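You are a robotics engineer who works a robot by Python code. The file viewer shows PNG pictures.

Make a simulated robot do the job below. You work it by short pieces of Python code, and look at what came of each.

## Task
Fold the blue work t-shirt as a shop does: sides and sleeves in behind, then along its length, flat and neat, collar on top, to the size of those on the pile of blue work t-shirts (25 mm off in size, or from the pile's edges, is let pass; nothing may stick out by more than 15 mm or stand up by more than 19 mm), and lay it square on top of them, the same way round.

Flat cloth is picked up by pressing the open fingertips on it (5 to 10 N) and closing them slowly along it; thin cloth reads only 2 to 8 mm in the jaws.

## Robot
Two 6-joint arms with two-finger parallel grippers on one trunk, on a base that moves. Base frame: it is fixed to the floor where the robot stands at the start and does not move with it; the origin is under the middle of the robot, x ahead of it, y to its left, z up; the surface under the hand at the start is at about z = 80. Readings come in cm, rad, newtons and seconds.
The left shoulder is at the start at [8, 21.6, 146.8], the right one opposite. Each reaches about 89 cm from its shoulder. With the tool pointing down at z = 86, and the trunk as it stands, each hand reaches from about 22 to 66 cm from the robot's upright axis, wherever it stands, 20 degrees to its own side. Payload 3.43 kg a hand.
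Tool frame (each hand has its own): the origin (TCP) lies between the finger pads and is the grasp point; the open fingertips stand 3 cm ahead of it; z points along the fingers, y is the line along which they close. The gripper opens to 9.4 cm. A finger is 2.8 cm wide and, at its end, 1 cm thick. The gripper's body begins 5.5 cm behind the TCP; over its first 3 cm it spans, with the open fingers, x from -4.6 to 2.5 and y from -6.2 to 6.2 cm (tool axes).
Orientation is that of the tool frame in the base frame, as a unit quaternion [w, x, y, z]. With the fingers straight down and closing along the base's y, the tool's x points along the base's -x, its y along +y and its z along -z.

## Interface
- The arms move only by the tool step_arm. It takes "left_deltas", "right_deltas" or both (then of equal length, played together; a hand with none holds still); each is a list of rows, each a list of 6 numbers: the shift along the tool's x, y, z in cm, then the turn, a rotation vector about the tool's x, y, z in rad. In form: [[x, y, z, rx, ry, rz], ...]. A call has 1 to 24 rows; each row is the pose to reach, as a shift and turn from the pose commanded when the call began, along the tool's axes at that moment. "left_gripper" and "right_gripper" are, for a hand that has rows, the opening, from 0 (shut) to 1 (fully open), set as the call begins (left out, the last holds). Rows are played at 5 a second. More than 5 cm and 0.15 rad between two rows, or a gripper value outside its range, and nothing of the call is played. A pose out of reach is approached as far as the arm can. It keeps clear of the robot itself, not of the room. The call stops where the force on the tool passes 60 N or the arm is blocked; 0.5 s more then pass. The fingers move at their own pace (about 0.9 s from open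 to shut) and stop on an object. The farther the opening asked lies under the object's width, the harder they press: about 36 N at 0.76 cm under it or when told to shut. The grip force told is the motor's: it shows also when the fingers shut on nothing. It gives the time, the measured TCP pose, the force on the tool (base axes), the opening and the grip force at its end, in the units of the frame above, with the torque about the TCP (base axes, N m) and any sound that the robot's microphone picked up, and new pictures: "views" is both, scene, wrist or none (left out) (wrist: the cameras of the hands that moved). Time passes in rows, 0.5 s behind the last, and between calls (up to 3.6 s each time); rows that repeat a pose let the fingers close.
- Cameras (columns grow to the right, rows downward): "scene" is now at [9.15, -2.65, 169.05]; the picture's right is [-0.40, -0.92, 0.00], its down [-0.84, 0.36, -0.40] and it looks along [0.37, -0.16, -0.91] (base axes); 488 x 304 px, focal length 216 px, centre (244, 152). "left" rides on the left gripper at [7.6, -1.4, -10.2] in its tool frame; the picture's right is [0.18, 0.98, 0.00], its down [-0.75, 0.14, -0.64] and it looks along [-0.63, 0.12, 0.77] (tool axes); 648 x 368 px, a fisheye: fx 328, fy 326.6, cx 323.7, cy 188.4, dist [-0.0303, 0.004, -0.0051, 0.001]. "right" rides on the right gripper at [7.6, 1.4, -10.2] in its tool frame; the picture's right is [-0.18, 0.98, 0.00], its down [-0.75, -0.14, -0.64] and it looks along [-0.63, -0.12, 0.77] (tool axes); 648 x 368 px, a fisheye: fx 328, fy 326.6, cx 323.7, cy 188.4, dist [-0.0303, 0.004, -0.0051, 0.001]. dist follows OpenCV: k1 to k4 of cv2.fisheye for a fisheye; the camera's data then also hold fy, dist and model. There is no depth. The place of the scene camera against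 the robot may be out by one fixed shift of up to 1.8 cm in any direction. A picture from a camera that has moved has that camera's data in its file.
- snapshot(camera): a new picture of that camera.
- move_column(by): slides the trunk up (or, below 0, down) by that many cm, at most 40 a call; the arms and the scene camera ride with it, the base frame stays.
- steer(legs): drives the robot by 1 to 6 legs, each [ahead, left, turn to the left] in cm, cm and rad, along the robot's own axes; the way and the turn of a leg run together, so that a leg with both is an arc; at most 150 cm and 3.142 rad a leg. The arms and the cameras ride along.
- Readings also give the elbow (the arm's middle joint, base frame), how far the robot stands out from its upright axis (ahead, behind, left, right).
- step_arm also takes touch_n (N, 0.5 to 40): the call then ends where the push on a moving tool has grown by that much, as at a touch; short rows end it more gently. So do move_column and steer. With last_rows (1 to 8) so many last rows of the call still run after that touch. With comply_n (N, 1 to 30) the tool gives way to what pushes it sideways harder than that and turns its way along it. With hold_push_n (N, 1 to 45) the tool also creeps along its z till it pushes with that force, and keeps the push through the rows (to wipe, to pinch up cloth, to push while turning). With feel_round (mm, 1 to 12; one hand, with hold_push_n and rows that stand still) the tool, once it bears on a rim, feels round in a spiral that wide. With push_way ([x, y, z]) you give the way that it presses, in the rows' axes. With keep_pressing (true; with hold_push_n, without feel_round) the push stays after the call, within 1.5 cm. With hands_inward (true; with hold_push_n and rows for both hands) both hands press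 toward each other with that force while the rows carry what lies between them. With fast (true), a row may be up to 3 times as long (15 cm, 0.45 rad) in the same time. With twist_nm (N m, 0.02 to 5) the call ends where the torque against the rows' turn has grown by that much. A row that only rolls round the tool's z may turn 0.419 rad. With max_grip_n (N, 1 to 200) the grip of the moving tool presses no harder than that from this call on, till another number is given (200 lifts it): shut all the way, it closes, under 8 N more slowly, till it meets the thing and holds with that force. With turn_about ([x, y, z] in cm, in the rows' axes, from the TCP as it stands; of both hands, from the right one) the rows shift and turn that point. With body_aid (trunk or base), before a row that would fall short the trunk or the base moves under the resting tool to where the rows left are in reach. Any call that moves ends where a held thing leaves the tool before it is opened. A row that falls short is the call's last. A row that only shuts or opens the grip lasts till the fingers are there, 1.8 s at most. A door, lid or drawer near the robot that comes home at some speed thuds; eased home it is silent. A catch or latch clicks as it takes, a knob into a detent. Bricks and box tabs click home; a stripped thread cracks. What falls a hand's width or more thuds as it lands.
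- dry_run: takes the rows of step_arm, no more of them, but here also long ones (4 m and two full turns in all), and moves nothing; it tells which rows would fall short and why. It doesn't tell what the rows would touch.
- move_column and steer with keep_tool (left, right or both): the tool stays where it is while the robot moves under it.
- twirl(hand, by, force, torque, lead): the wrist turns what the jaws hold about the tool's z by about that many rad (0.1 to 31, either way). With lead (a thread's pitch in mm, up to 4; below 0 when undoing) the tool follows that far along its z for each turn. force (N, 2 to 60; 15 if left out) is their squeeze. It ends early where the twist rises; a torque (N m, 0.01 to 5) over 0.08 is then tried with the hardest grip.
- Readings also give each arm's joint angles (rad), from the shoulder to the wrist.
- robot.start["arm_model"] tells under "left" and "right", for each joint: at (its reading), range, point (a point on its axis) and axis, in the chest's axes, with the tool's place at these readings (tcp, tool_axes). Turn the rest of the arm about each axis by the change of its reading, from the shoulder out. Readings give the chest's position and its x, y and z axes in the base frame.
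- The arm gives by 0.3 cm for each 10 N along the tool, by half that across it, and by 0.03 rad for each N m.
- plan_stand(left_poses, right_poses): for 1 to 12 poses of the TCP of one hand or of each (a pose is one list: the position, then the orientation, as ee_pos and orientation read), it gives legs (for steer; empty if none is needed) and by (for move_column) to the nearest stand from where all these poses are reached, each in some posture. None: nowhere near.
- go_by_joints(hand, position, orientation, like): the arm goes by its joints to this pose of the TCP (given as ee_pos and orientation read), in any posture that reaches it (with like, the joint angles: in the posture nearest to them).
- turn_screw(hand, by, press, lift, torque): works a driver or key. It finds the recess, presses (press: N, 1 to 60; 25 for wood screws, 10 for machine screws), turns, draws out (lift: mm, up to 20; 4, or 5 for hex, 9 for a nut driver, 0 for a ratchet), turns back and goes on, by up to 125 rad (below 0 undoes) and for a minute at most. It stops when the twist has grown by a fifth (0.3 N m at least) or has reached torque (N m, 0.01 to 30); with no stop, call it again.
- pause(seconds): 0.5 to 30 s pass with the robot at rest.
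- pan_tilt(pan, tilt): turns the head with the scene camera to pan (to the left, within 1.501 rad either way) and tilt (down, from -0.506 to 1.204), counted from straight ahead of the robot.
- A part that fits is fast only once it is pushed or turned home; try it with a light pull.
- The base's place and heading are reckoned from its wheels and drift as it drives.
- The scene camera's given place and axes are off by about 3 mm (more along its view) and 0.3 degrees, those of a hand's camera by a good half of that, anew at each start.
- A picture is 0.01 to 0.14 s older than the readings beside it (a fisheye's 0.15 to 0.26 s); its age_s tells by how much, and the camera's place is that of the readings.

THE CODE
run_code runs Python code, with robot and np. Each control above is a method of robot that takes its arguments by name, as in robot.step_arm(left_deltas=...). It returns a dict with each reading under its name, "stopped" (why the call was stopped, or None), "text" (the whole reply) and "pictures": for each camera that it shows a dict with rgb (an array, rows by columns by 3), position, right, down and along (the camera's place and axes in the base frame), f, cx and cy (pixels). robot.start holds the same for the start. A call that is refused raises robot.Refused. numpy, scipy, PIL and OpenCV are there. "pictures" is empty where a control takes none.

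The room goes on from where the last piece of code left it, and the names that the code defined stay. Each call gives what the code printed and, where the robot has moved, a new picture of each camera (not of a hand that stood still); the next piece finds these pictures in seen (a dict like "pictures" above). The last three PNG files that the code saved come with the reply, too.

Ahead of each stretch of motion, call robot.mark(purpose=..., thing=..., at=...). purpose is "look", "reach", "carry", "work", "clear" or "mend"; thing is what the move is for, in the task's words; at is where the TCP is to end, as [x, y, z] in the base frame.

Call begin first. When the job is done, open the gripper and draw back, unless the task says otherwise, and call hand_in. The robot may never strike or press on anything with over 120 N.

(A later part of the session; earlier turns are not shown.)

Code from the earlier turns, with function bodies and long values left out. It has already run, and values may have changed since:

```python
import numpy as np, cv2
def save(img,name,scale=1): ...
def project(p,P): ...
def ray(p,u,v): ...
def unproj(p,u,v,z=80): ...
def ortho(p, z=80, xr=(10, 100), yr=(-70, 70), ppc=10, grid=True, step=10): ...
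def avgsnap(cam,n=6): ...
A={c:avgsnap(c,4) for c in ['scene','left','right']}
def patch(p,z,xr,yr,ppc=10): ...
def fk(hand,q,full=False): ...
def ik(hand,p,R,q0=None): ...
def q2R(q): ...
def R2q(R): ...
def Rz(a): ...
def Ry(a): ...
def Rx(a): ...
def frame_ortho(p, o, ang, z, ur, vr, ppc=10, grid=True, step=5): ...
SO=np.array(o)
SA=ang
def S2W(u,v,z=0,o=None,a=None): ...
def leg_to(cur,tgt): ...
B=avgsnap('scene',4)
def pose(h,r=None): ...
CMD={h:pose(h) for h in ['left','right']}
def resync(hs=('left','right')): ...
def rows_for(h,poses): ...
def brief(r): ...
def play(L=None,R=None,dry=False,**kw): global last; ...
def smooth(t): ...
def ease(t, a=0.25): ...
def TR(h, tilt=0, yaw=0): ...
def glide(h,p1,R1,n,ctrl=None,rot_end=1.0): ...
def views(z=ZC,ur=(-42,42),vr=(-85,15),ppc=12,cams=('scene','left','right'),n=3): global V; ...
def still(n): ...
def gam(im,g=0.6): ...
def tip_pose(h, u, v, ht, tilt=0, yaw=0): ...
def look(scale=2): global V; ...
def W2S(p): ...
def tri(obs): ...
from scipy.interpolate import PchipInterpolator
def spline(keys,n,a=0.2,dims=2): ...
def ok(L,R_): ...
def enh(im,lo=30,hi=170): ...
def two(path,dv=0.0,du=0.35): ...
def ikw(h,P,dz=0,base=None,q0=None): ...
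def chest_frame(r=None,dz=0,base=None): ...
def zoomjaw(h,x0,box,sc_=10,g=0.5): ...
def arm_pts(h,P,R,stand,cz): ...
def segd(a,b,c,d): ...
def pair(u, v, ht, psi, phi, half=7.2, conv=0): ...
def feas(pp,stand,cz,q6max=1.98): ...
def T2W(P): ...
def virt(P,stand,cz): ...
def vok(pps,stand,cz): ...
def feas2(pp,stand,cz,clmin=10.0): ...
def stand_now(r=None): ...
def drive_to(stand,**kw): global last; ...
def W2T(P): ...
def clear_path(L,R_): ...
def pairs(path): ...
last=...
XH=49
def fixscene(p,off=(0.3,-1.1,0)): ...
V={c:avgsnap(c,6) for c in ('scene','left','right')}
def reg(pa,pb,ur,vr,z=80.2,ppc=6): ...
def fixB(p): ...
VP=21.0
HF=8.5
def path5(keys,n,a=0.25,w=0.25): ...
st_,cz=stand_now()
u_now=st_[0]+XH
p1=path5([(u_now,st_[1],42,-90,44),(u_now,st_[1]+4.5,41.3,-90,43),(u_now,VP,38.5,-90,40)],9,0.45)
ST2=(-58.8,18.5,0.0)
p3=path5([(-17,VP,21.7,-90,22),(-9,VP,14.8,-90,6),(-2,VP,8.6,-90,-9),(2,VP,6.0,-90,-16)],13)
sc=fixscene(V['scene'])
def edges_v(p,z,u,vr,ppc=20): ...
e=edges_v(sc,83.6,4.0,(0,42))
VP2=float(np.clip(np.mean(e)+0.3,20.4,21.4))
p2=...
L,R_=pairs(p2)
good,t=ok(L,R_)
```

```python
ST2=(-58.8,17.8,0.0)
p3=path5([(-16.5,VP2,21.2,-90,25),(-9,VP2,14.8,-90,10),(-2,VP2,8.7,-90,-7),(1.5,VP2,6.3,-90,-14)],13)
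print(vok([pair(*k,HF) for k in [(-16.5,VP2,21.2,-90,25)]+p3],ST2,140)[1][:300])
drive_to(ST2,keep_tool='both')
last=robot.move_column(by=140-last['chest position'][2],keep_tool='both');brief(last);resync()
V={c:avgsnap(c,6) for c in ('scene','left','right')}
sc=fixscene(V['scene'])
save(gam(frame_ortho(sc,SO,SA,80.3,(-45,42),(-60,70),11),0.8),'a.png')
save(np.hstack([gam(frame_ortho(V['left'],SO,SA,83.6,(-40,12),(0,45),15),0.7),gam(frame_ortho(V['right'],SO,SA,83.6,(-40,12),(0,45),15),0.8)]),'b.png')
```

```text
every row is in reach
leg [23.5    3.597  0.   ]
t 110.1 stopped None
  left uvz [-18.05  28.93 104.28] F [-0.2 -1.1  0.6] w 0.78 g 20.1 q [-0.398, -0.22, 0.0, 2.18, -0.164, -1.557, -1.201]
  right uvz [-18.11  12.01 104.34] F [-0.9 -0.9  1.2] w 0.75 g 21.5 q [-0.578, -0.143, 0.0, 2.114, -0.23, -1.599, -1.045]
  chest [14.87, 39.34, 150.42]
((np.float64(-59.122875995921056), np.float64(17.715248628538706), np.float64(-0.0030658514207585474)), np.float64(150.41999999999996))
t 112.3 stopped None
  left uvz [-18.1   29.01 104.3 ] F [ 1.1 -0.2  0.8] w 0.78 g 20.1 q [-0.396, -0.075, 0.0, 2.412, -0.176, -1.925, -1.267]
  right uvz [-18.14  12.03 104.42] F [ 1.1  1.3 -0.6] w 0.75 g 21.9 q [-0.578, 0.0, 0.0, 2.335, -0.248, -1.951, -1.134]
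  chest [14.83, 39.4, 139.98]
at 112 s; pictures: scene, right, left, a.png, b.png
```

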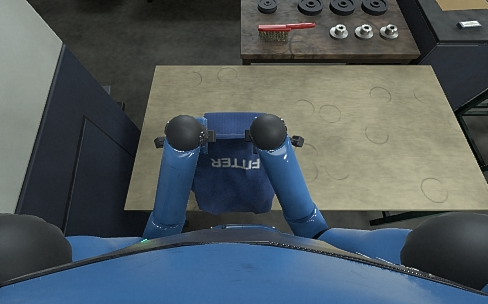

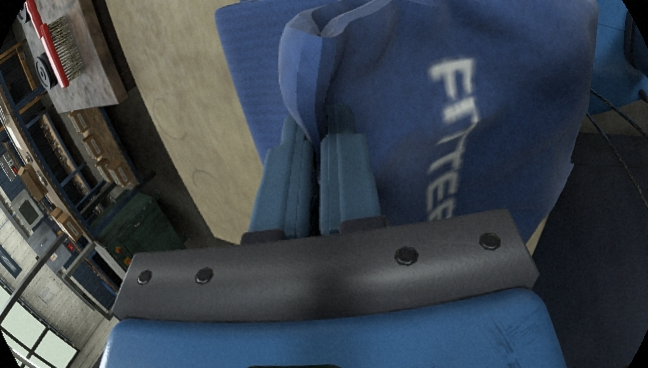

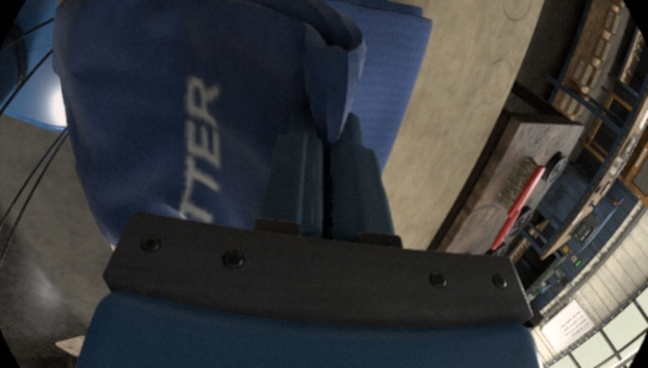

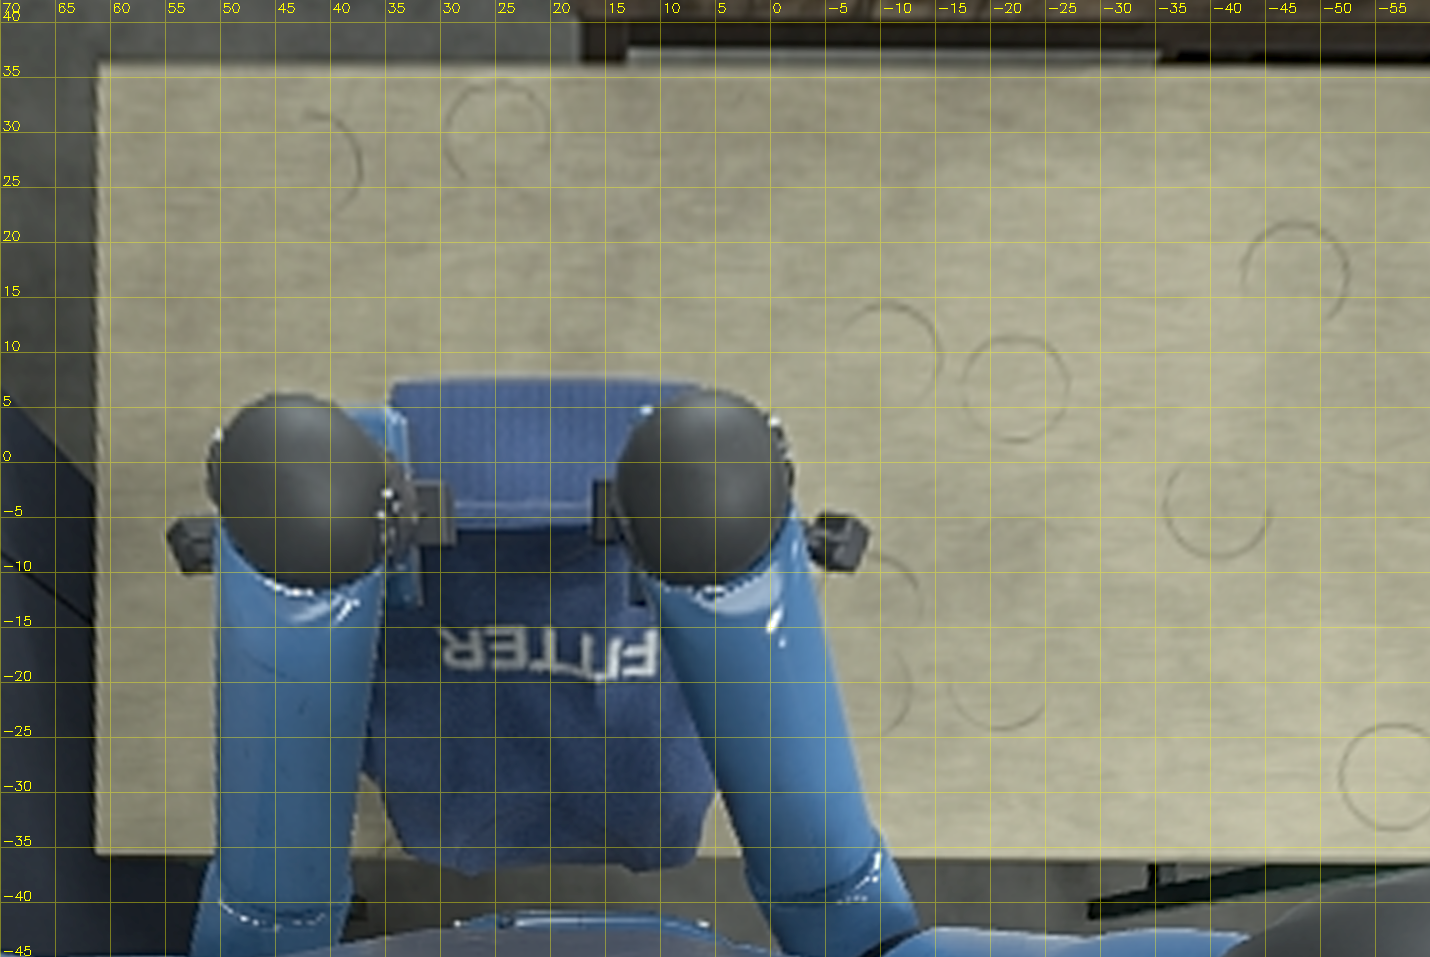

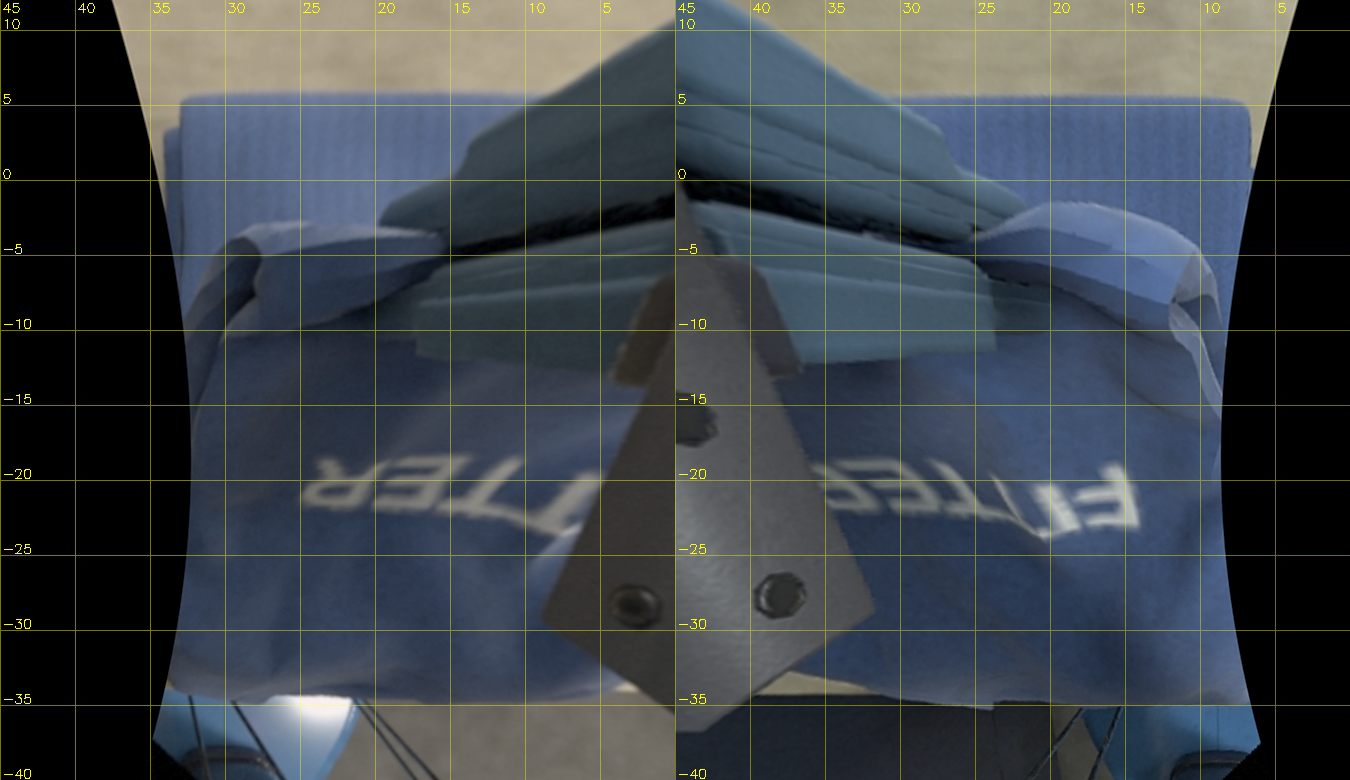

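```python
VP2=20.5
p3=path5([(-16.8,VP2,21.2,-90,25),(-9,VP2,14.6,-90,10),(-2.5,VP2,8.8,-90,-7),(1.0,VP2,6.5,-90,-14)],14)
L,R_=pairs(p3);good,t=ok(L,R_);print(t)
if good:
    r=play(L,R_)
    V={c:avgsnap(c,6) for c in ('scene','left','right')}
    sc=fixscene(V['scene'])
    save(gam(frame_ortho(sc,SO,SA,85,(-40,12),(-3,43),22),0.7),'a.png')
    save(np.vstack([gam(V['left']['rgb'],0.7),gam(V['right']['rgb'],0.8)]),'h.png',2)
```

```text
every row is in reach
t 115.7 stopped None
  left uvz [ 1.55 28.93 90.1 ] F [-3.4 -1.4  5.9] w 0.82 g 21.5 q [-0.173, 0.752, 0.0, 0.737, 0.045, -1.735, -1.393]
  right uvz [ 1.49 12.04 90.01] F [-4.7  1.4  5.1] w 0.8 g 22.7 q [-0.271, 0.834, 0.0, 0.578, 0.065, -1.653, -1.302]
  chest [14.56, 39.43, 140.04]
at 116 s; pictures: scene, right, left, a.png, h.png
```

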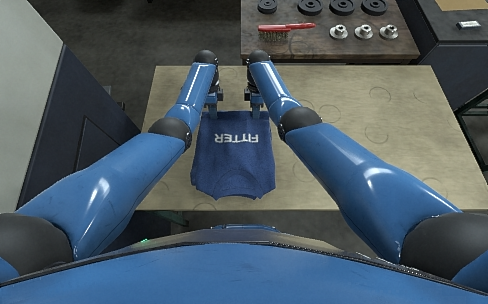

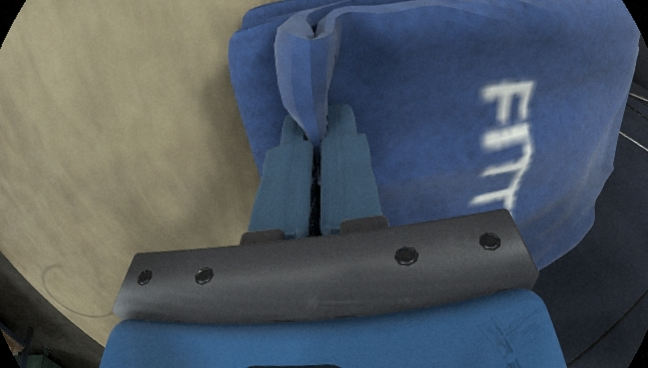

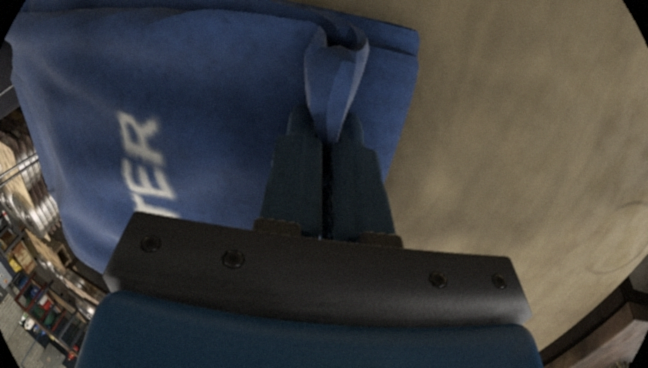

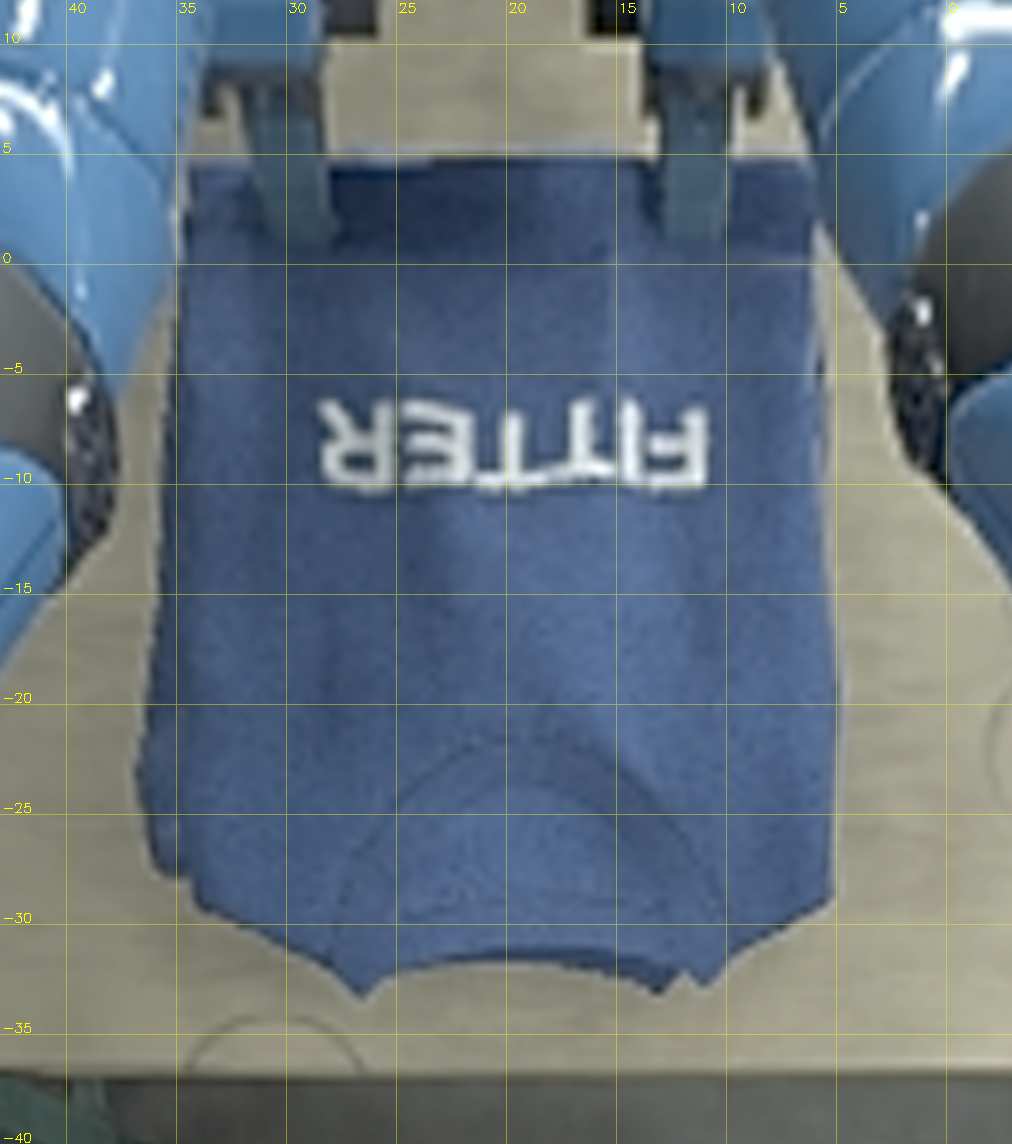

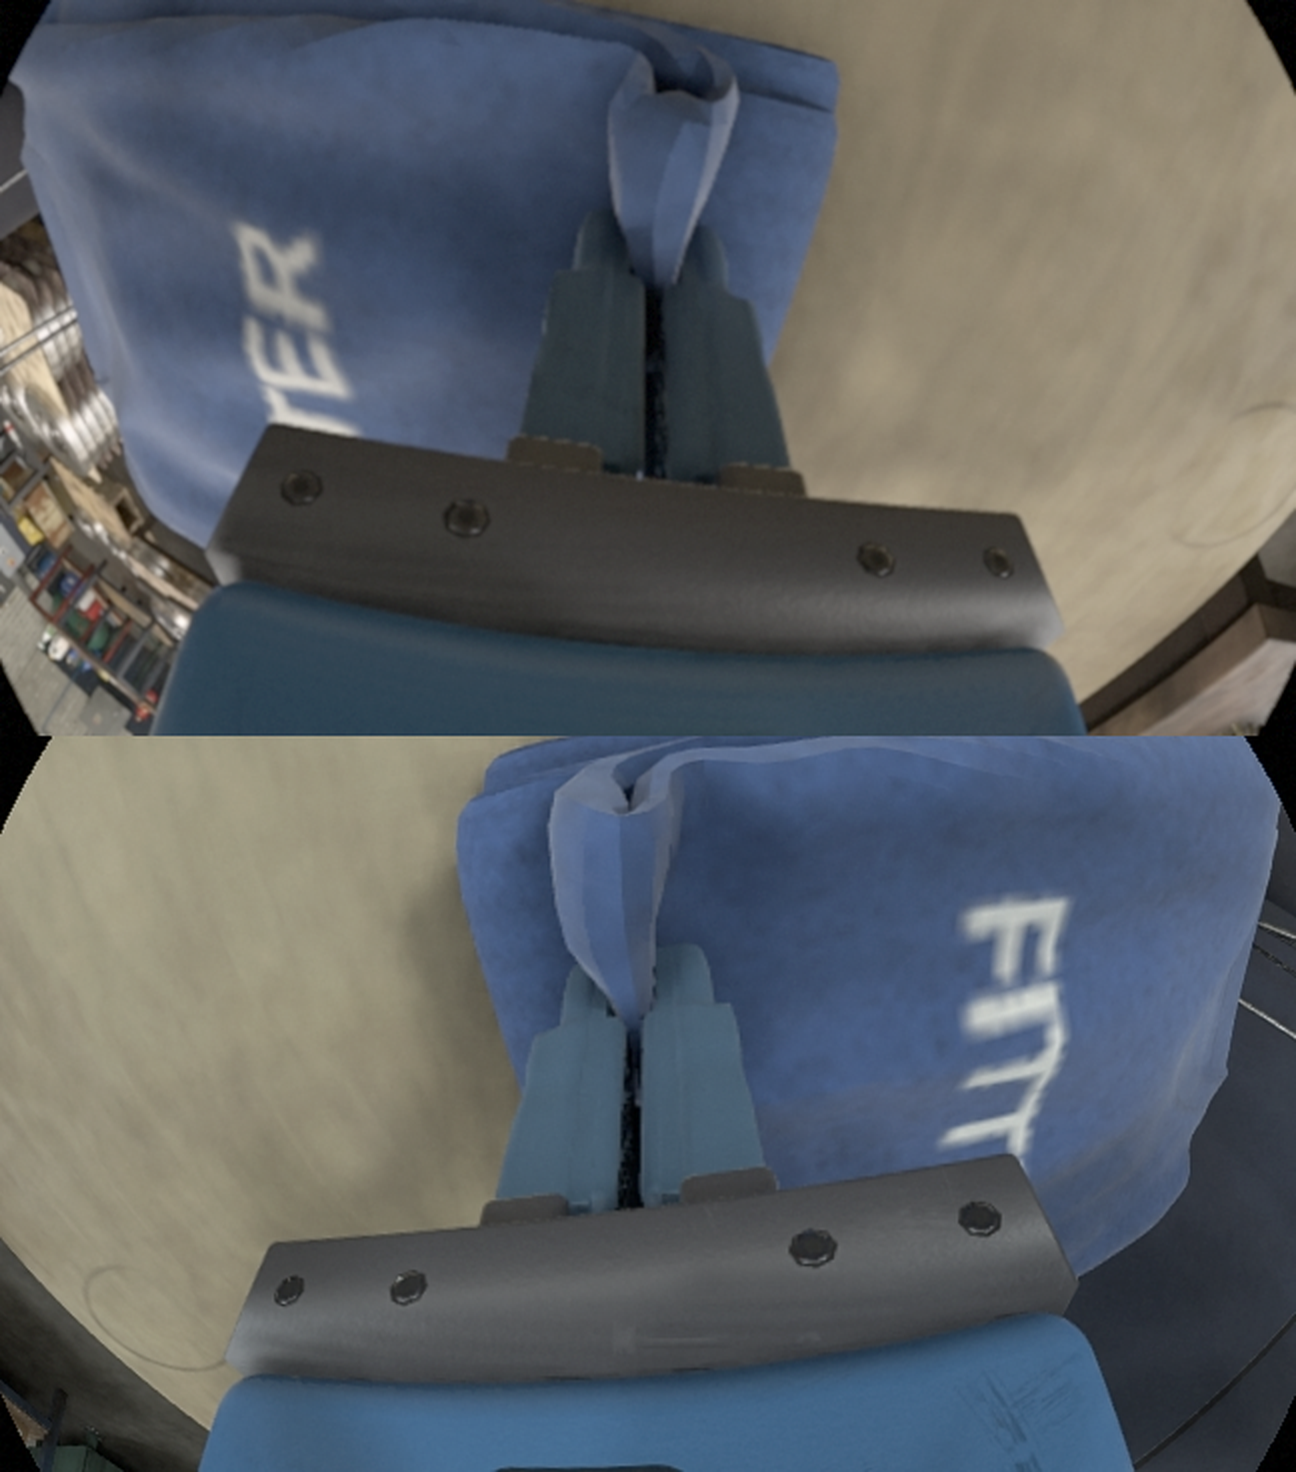

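```python
VE=V
print('F of print',tri([(sc,*[x for x in project(sc,S2W(-10.0,11.0,85))]),(V['right'],533,82)]))
print('R of print',tri([(sc,*[x for x in project(sc,S2W(-10.0,28.3,85))]),(V['left'],119,113)]))
for z in (83.6,84.5,85.5):
    print(z,'L corner',np.round(W2S(unproj(V['left'],419,56,z)),1),'R corner',np.round(W2S(unproj(V['right'],229,42,z)),1))
save(np.hstack([gam(frame_ortho(V['left'],SO,SA,85,(-30,12),(15,42),24),0.6),gam(frame_ortho(V['right'],SO,SA,85,(-30,12),(0,27),24),0.8)]),'b.png')
save(gam(V['scene']['rgb'],0.6)[95:215,175:295],'c.png',10)
```

```text
F of print (array([-11.5,  11.3,  88.1]), array([0.09, 0.09]))
R of print (array([-11.4,  27.6,  88.1]), array([0.28, 0.28]))
83.6 L corner [ 4.3 32.9 83.6] R corner [ 3.8  7.2 83.6]
84.5 L corner [ 4.2 33.1 84.5] R corner [ 3.8  7.  84.5]
85.5 L corner [ 4.1 33.3 85.5] R corner [ 3.7  6.9 85.5]
at 116 s; pictures: b.png, c.png
```

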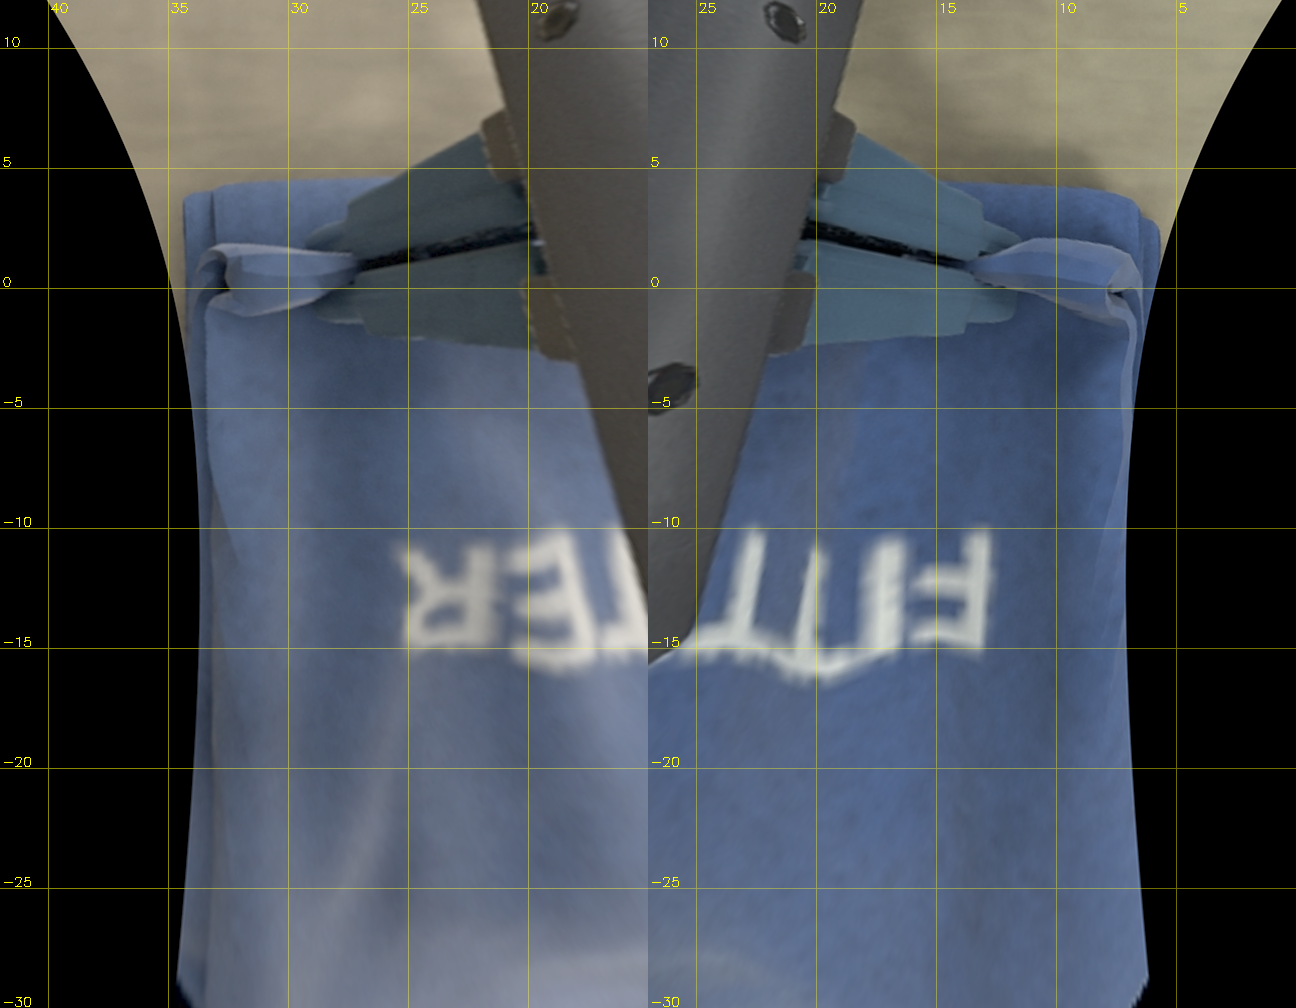

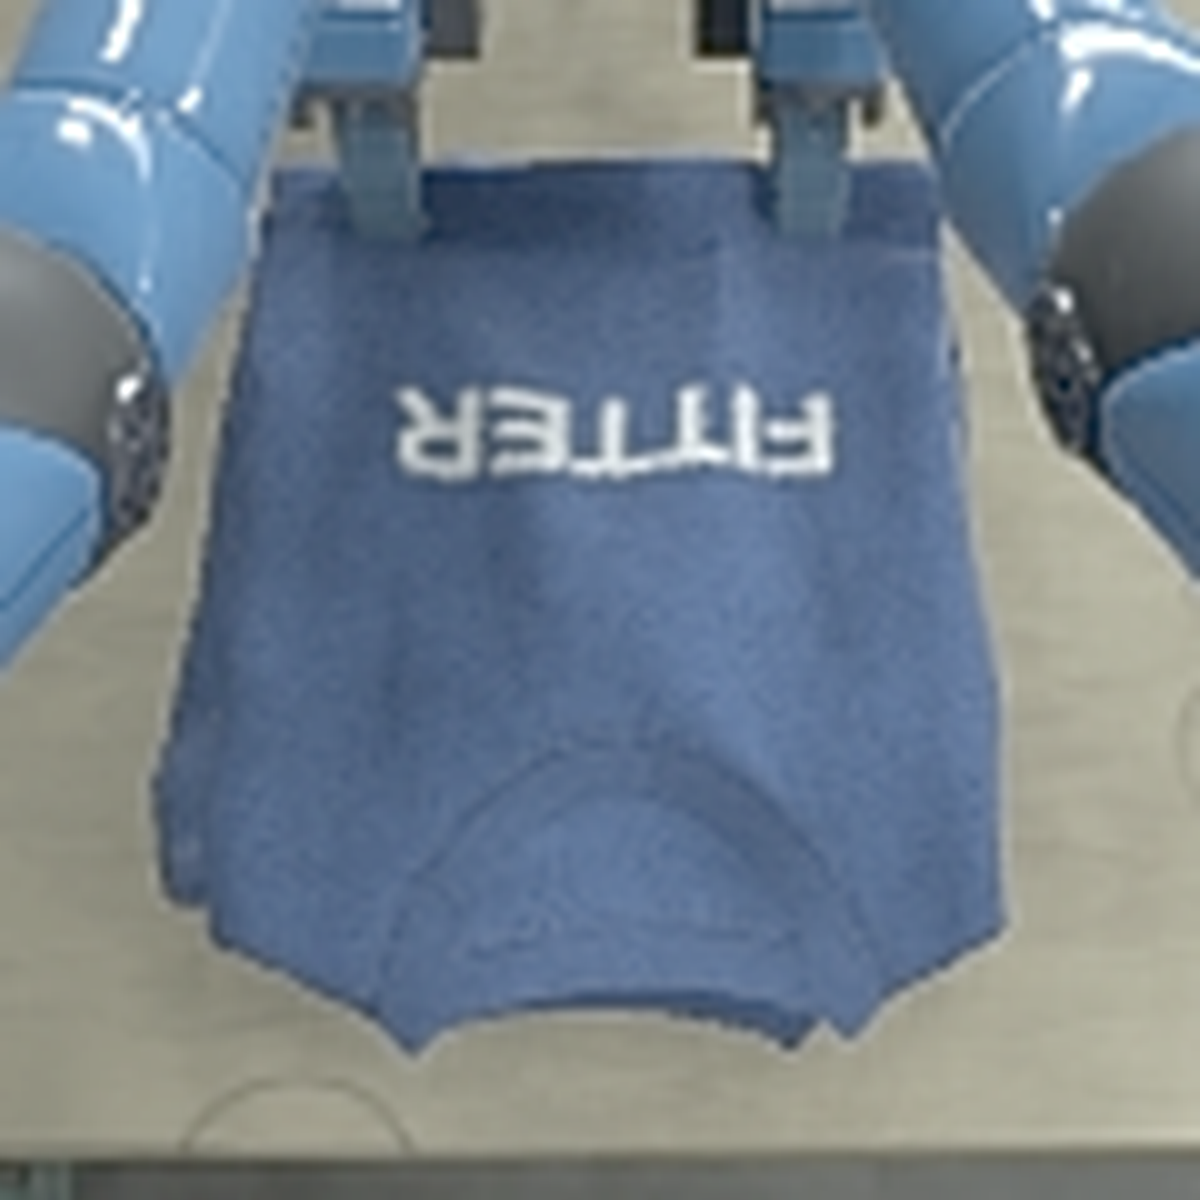

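```python
CMD['left'],CMD['right']=L[-1],R_[-1]
p4=path5([(1.0,VP2,6.5,-90,-14),(1.4,VP2,7.0,-90,-13),(1.9,VP2,7.0,-90,-12)],4)
La,Ra=pairs(p4);good,t=ok(La,Ra);print(t)
if good:
    r=play(La,Ra)
    rel=[(2.0,7.0,-12),(2.4,7.1,-11),(3.2,7.1,-8),(4.2,7.1,-4),(5.4,7.1,0),(6.6,7.2,4),(7.6,7.7,7),(8.0,9,9),(7.4,11.5,10),(5.5,14,10),(2.5,16.3,10),(-1.5,18,10),(-5.5,19,10),(-8,19.3,10),(-9,19.3,10)]
    L,R_=pairs([(u,VP2,h_,-90,t_) for u,h_,t_ in rel]);good,t=ok(L,R_);print(t)
    if good:
        robot.mark(purpose='clear',thing='folded blue work t-shirt on the pile',at=[float(x) for x in L[-1][0]])
        r=play(L,R_,left_gripper=0.36,right_gripper=0.36)
        V={c:avgsnap(c,8) for c in ('scene','left','right')}
        sc=fixscene(V['scene'])
        save(gam(frame_ortho(sc,SO,SA,87,(-40,12),(-3,43),22),0.7),'a.png')
        save(np.vstack([gam(V['left']['rgb'],0.7),gam(V['right']['rgb'],0.8)]),'h.png',2)
```

```text
every row is in reach
t 116.9 stopped None
  left uvz [ 2.46 28.97 90.37] F [-3.6 -0.9  1.9] w 0.78 g 20.5 q [-0.173, 0.749, 0.0, 0.763, 0.04, -1.719, -1.395]
  right uvz [ 2.43 12.05 90.32] F [ 0.2 -0.7  1.7] w 0.75 g 21.6 q [-0.271, 0.833, 0.0, 0.6, 0.056, -1.641, -1.302]
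  chest [14.75, 39.42, 140.03]
left hand would fall short: row 13, 14, 15 (row 13: joint 5 at its end (1 is at the shoulder); short by 0.9 cm and 0.0 rad; the last pose is in reach with the trunk moved by 5.0 cm; with body_aid the robot looks for a place from which the rows are in reach)
right hand would fall short: row 14, 15 (row 14: joint 5 at its end (1 is at the shoulder); short by 2.3 cm and 0.0 rad; the last pose is in reach with the trunk moved by 5.0 cm; with body_aid the robot looks for a place from which the rows are in reach)
at 117 s; pictures: scene, right, left
```

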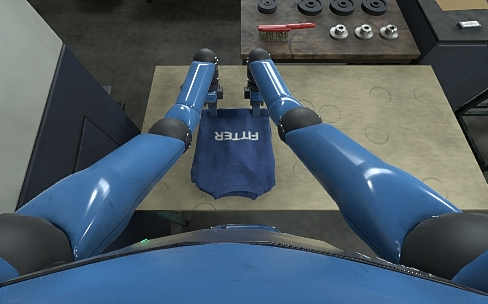

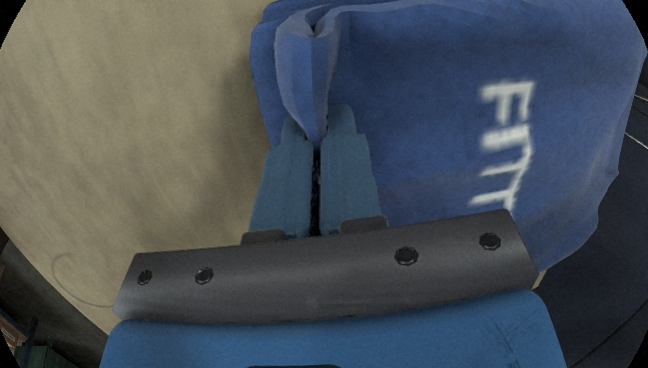

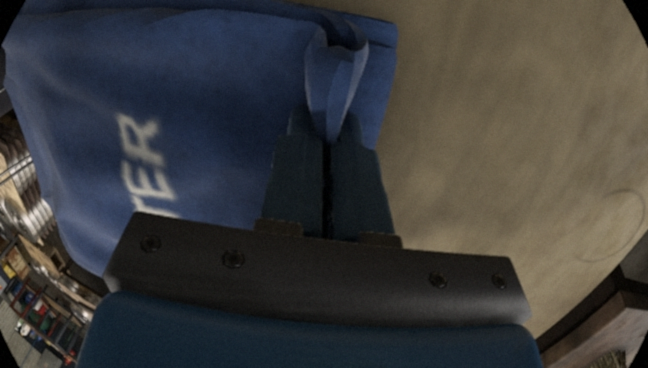

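```python
def pairs_h(path):
    pps=[pair(u,v,h_,psi,t_,hf) for u,v,h_,psi,t_,hf in path]
    return [T2W(p['left']) for p in pps],[T2W(p['right']) for p in pps]
rel=[(2.0,7.0,-12,0),(2.4,7.1,-11,0),(3.2,7.1,-8,0),(4.2,7.1,-4,0),(5.4,7.1,0,0),(6.6,7.2,4,0),(7.6,7.7,7,0),(8.0,9,9,0.3),(7.4,11.3,10,1.2),(5.5,13.2,11,2.8),(2.5,14.3,12,4.8),(-1.5,14.8,13,6.8),(-5.5,15,14,8.3),(-9,15,15,9.2),(-11,15,15,9.5),(-11.7,15,15,9.5)]
L,R_=pairs_h([(u,VP2,h_,-90,t_,HF+s_) for u,h_,t_,s_ in rel]);good,t=ok(L,R_);print(t)
if good:
    robot.mark(purpose='clear',thing='folded blue work t-shirt on the pile',at=[float(x) for x in L[-1][0]])
    r=play(L,R_,left_gripper=0.36,right_gripper=0.36)
    V={c:avgsnap(c,8) for c in ('scene','left','right')}
    sc=fixscene(V['scene'])
    save(gam(frame_ortho(sc,SO,SA,87,(-40,12),(-3,43),22),0.7),'a.png')
    save(np.vstack([gam(V['left']['rgb'],0.7),gam(V['right']['rgb'],0.8)]),'h.png',2)
```

```text
every row is in reach
t 120.7 stopped None
  left uvz [-12.5   38.47  98.25] F [ 0.4 -0.  -0.8] w 3.38 g 0.0 q [-0.023, 0.026, 0.0, 2.121, -0.007, -1.883, -1.55]
  right uvz [-12.56   2.49  98.21] F [-0.1 -1.  -0.1] w 3.35 g 0.0 q [-0.19, 0.042, 0.0, 2.1, -0.051, -1.883, -1.407]
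  chest [14.83, 39.39, 140.03]
at 121 s; pictures: scene, right, left, a.png, h.png
```

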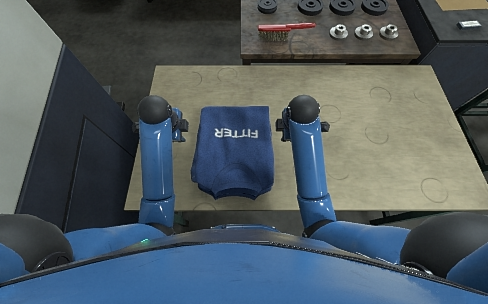

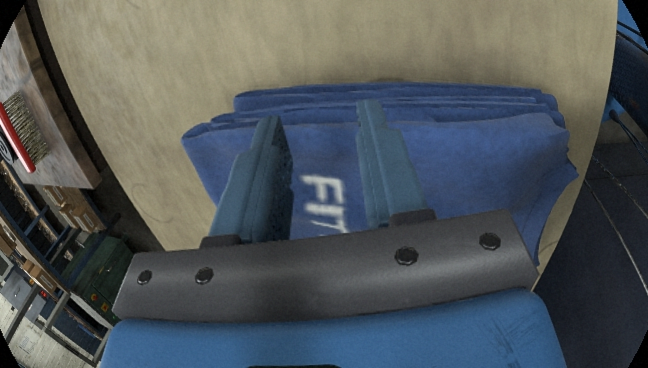

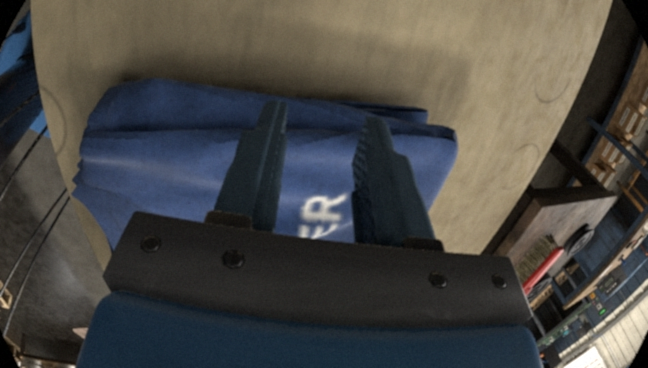

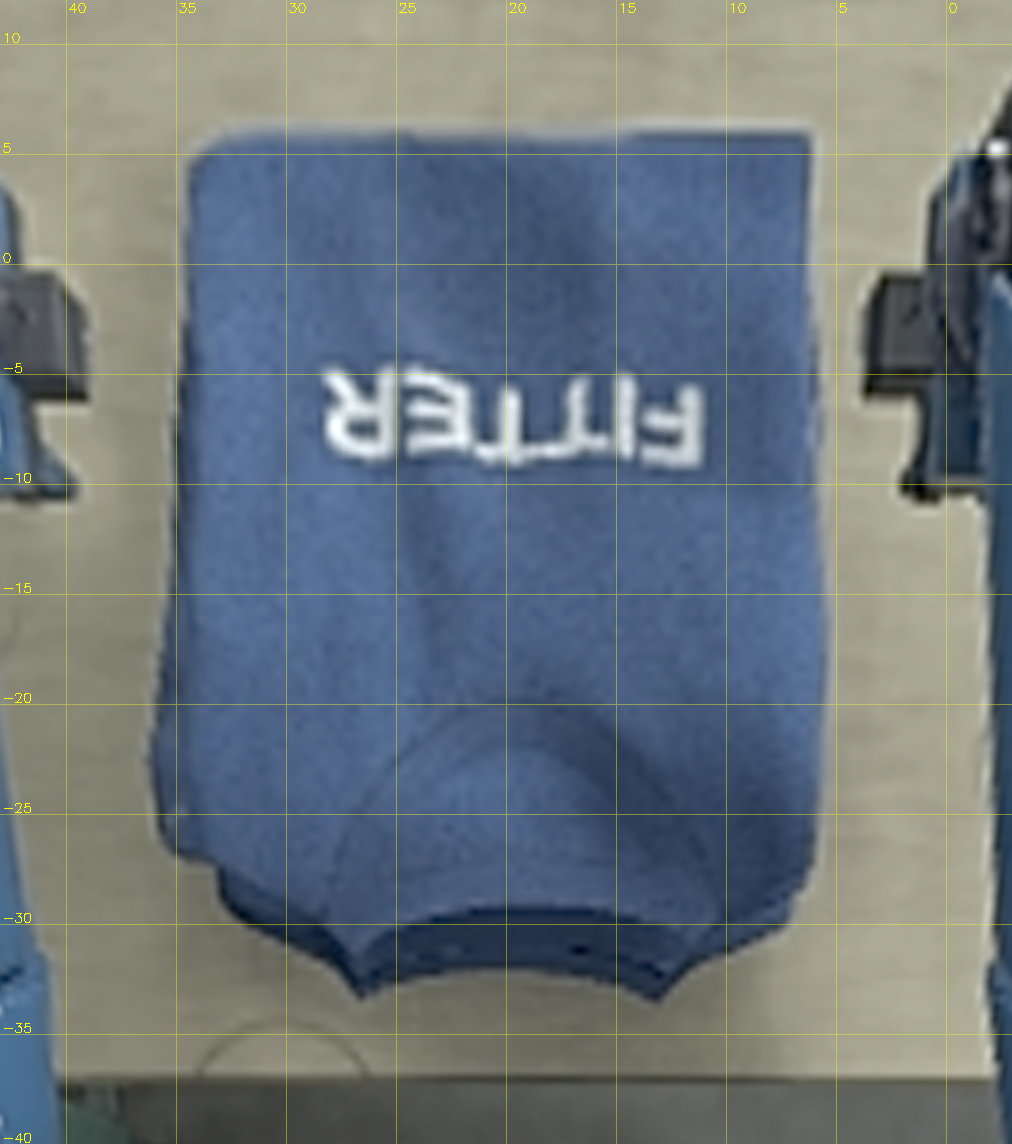

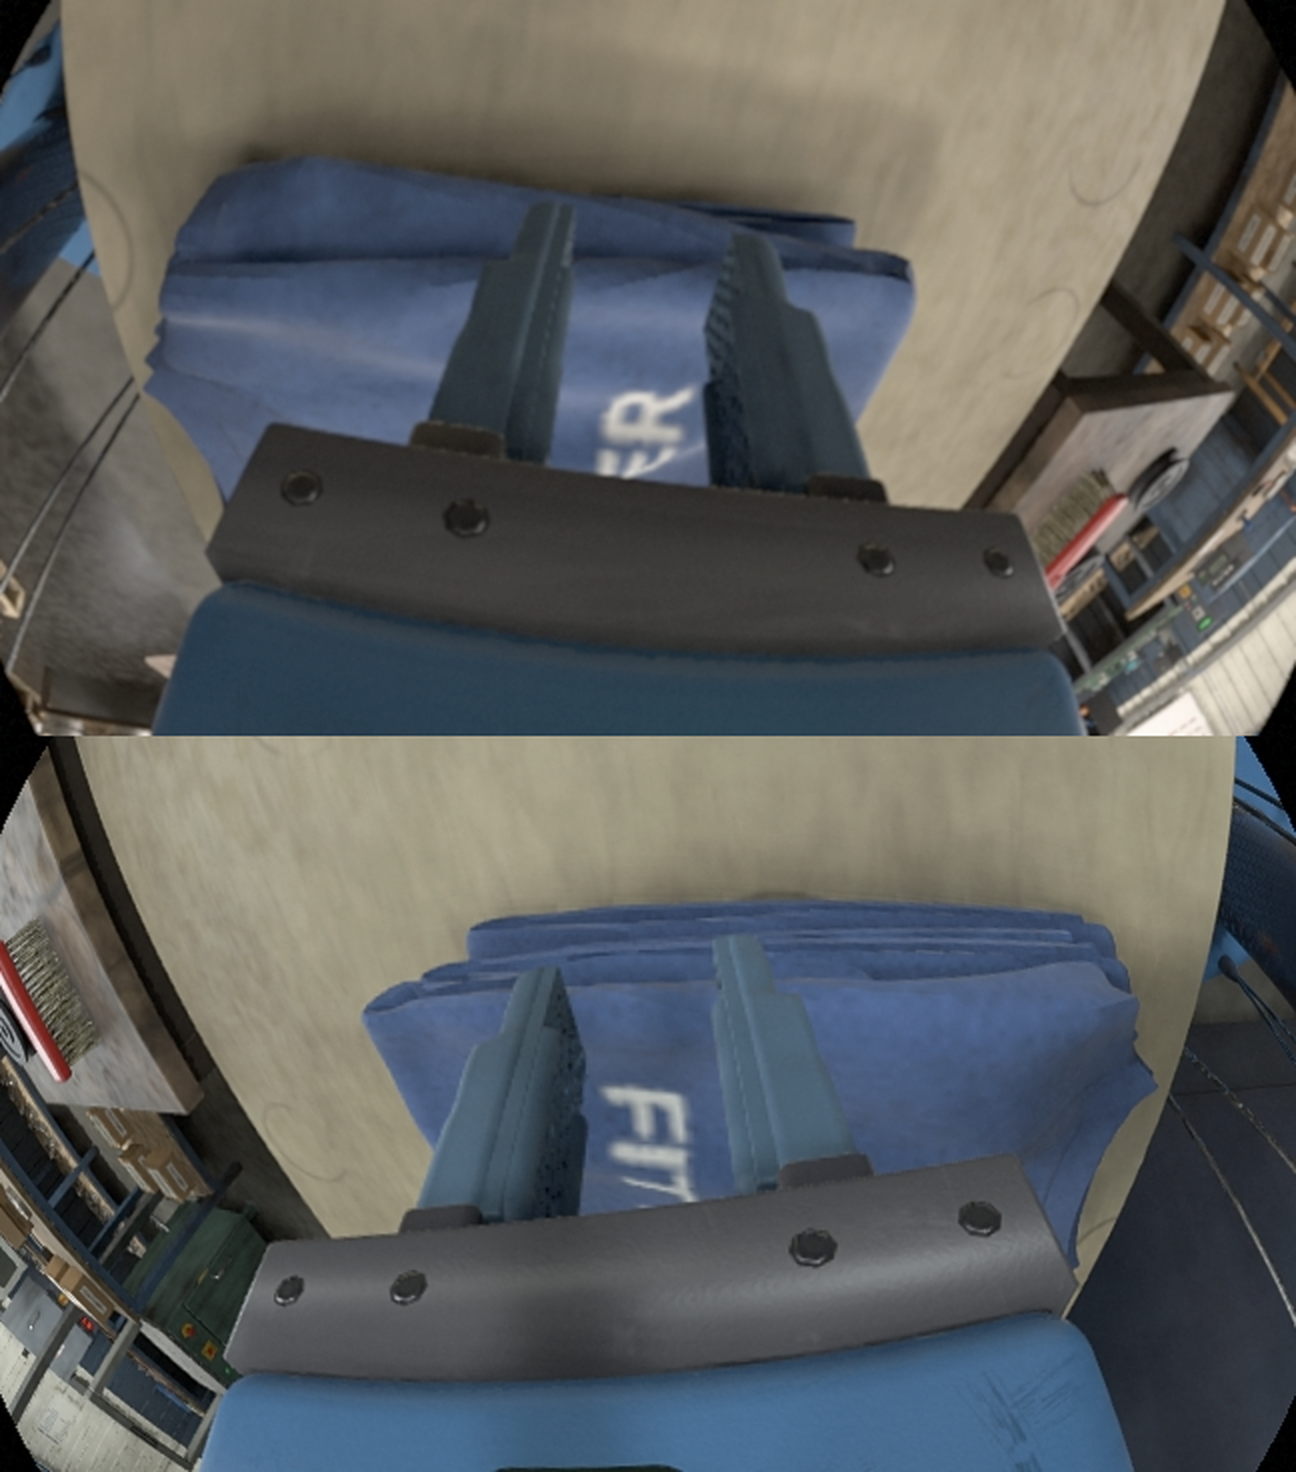

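```python
VR1=V
def sp(u,v,z): return [float(x) for x in project(sc,S2W(u,v,z))]
print('F corner',tri([(sc,*sp(-9.2,11.0,87)),(V['right'],343.5,177)]))
print('R corner',tri([(sc,*sp(-8.6,28.0,87)),(V['left'],300,198)]))
print('far right corner',tri([(sc,*sp(5.9,6.2,87)),(V['right'],181.5,139)]))
print('far left corner',tri([(sc,*sp(5.0,34.0,87)),(V['left'],456,138)]))
print('hem bulge',tri([(sc,*sp(-22.5,36.1,87)),(V['left'],157,78)]))
print('hem corner',tri([(sc,*sp(-26.5,35.4,87)),(V['left'],107,90)]))
print('right collar tip',tri([(sc,*sp(-31,11.5,87)),(V['right'],578,174)]))
print('left collar tip',tri([(sc,*sp(-31.3,26.6,87)),(V['left'],72,195)]))
save(gam(V['left']['rgb'],0.55)[60:250,50:480],'b.png',3.4)
save(gam(V['right']['rgb'],0.8)[70:280,170:600],'c.png',3.4)
save(np.hstack([gam(frame_ortho(V['left'],SO,SA,86,(-36,10),(22,44),24),0.6),gam(frame_ortho(V['right'],SO,SA,86,(-36,10),(-2,20),24),0.8)]),'d.png')
```

```text
F corner (array([-9.9, 11.1, 88.1]), array([0.1, 0.1]))
R corner (array([-9.6, 27.8, 88.5]), array([0.18, 0.18]))
far right corner (array([ 4.6,  6.5, 88.6]), array([0.18, 0.18]))
far left corner (array([ 4.5, 33.8, 87.5]), array([0.08, 0.08]))
hem bulge (array([-21.4,  36.8,  84.2]), array([0.1, 0.1]))
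hem corner (array([-25.7,  36. ,  84.3]), array([0.04, 0.04]))
right collar tip (array([-30.7,  11.5,  85.9]), array([0.06, 0.06]))
left collar tip (array([-31. ,  26.7,  85.8]), array([0.04, 0.04]))
at 121 s; pictures: b.png, c.png, d.png
```

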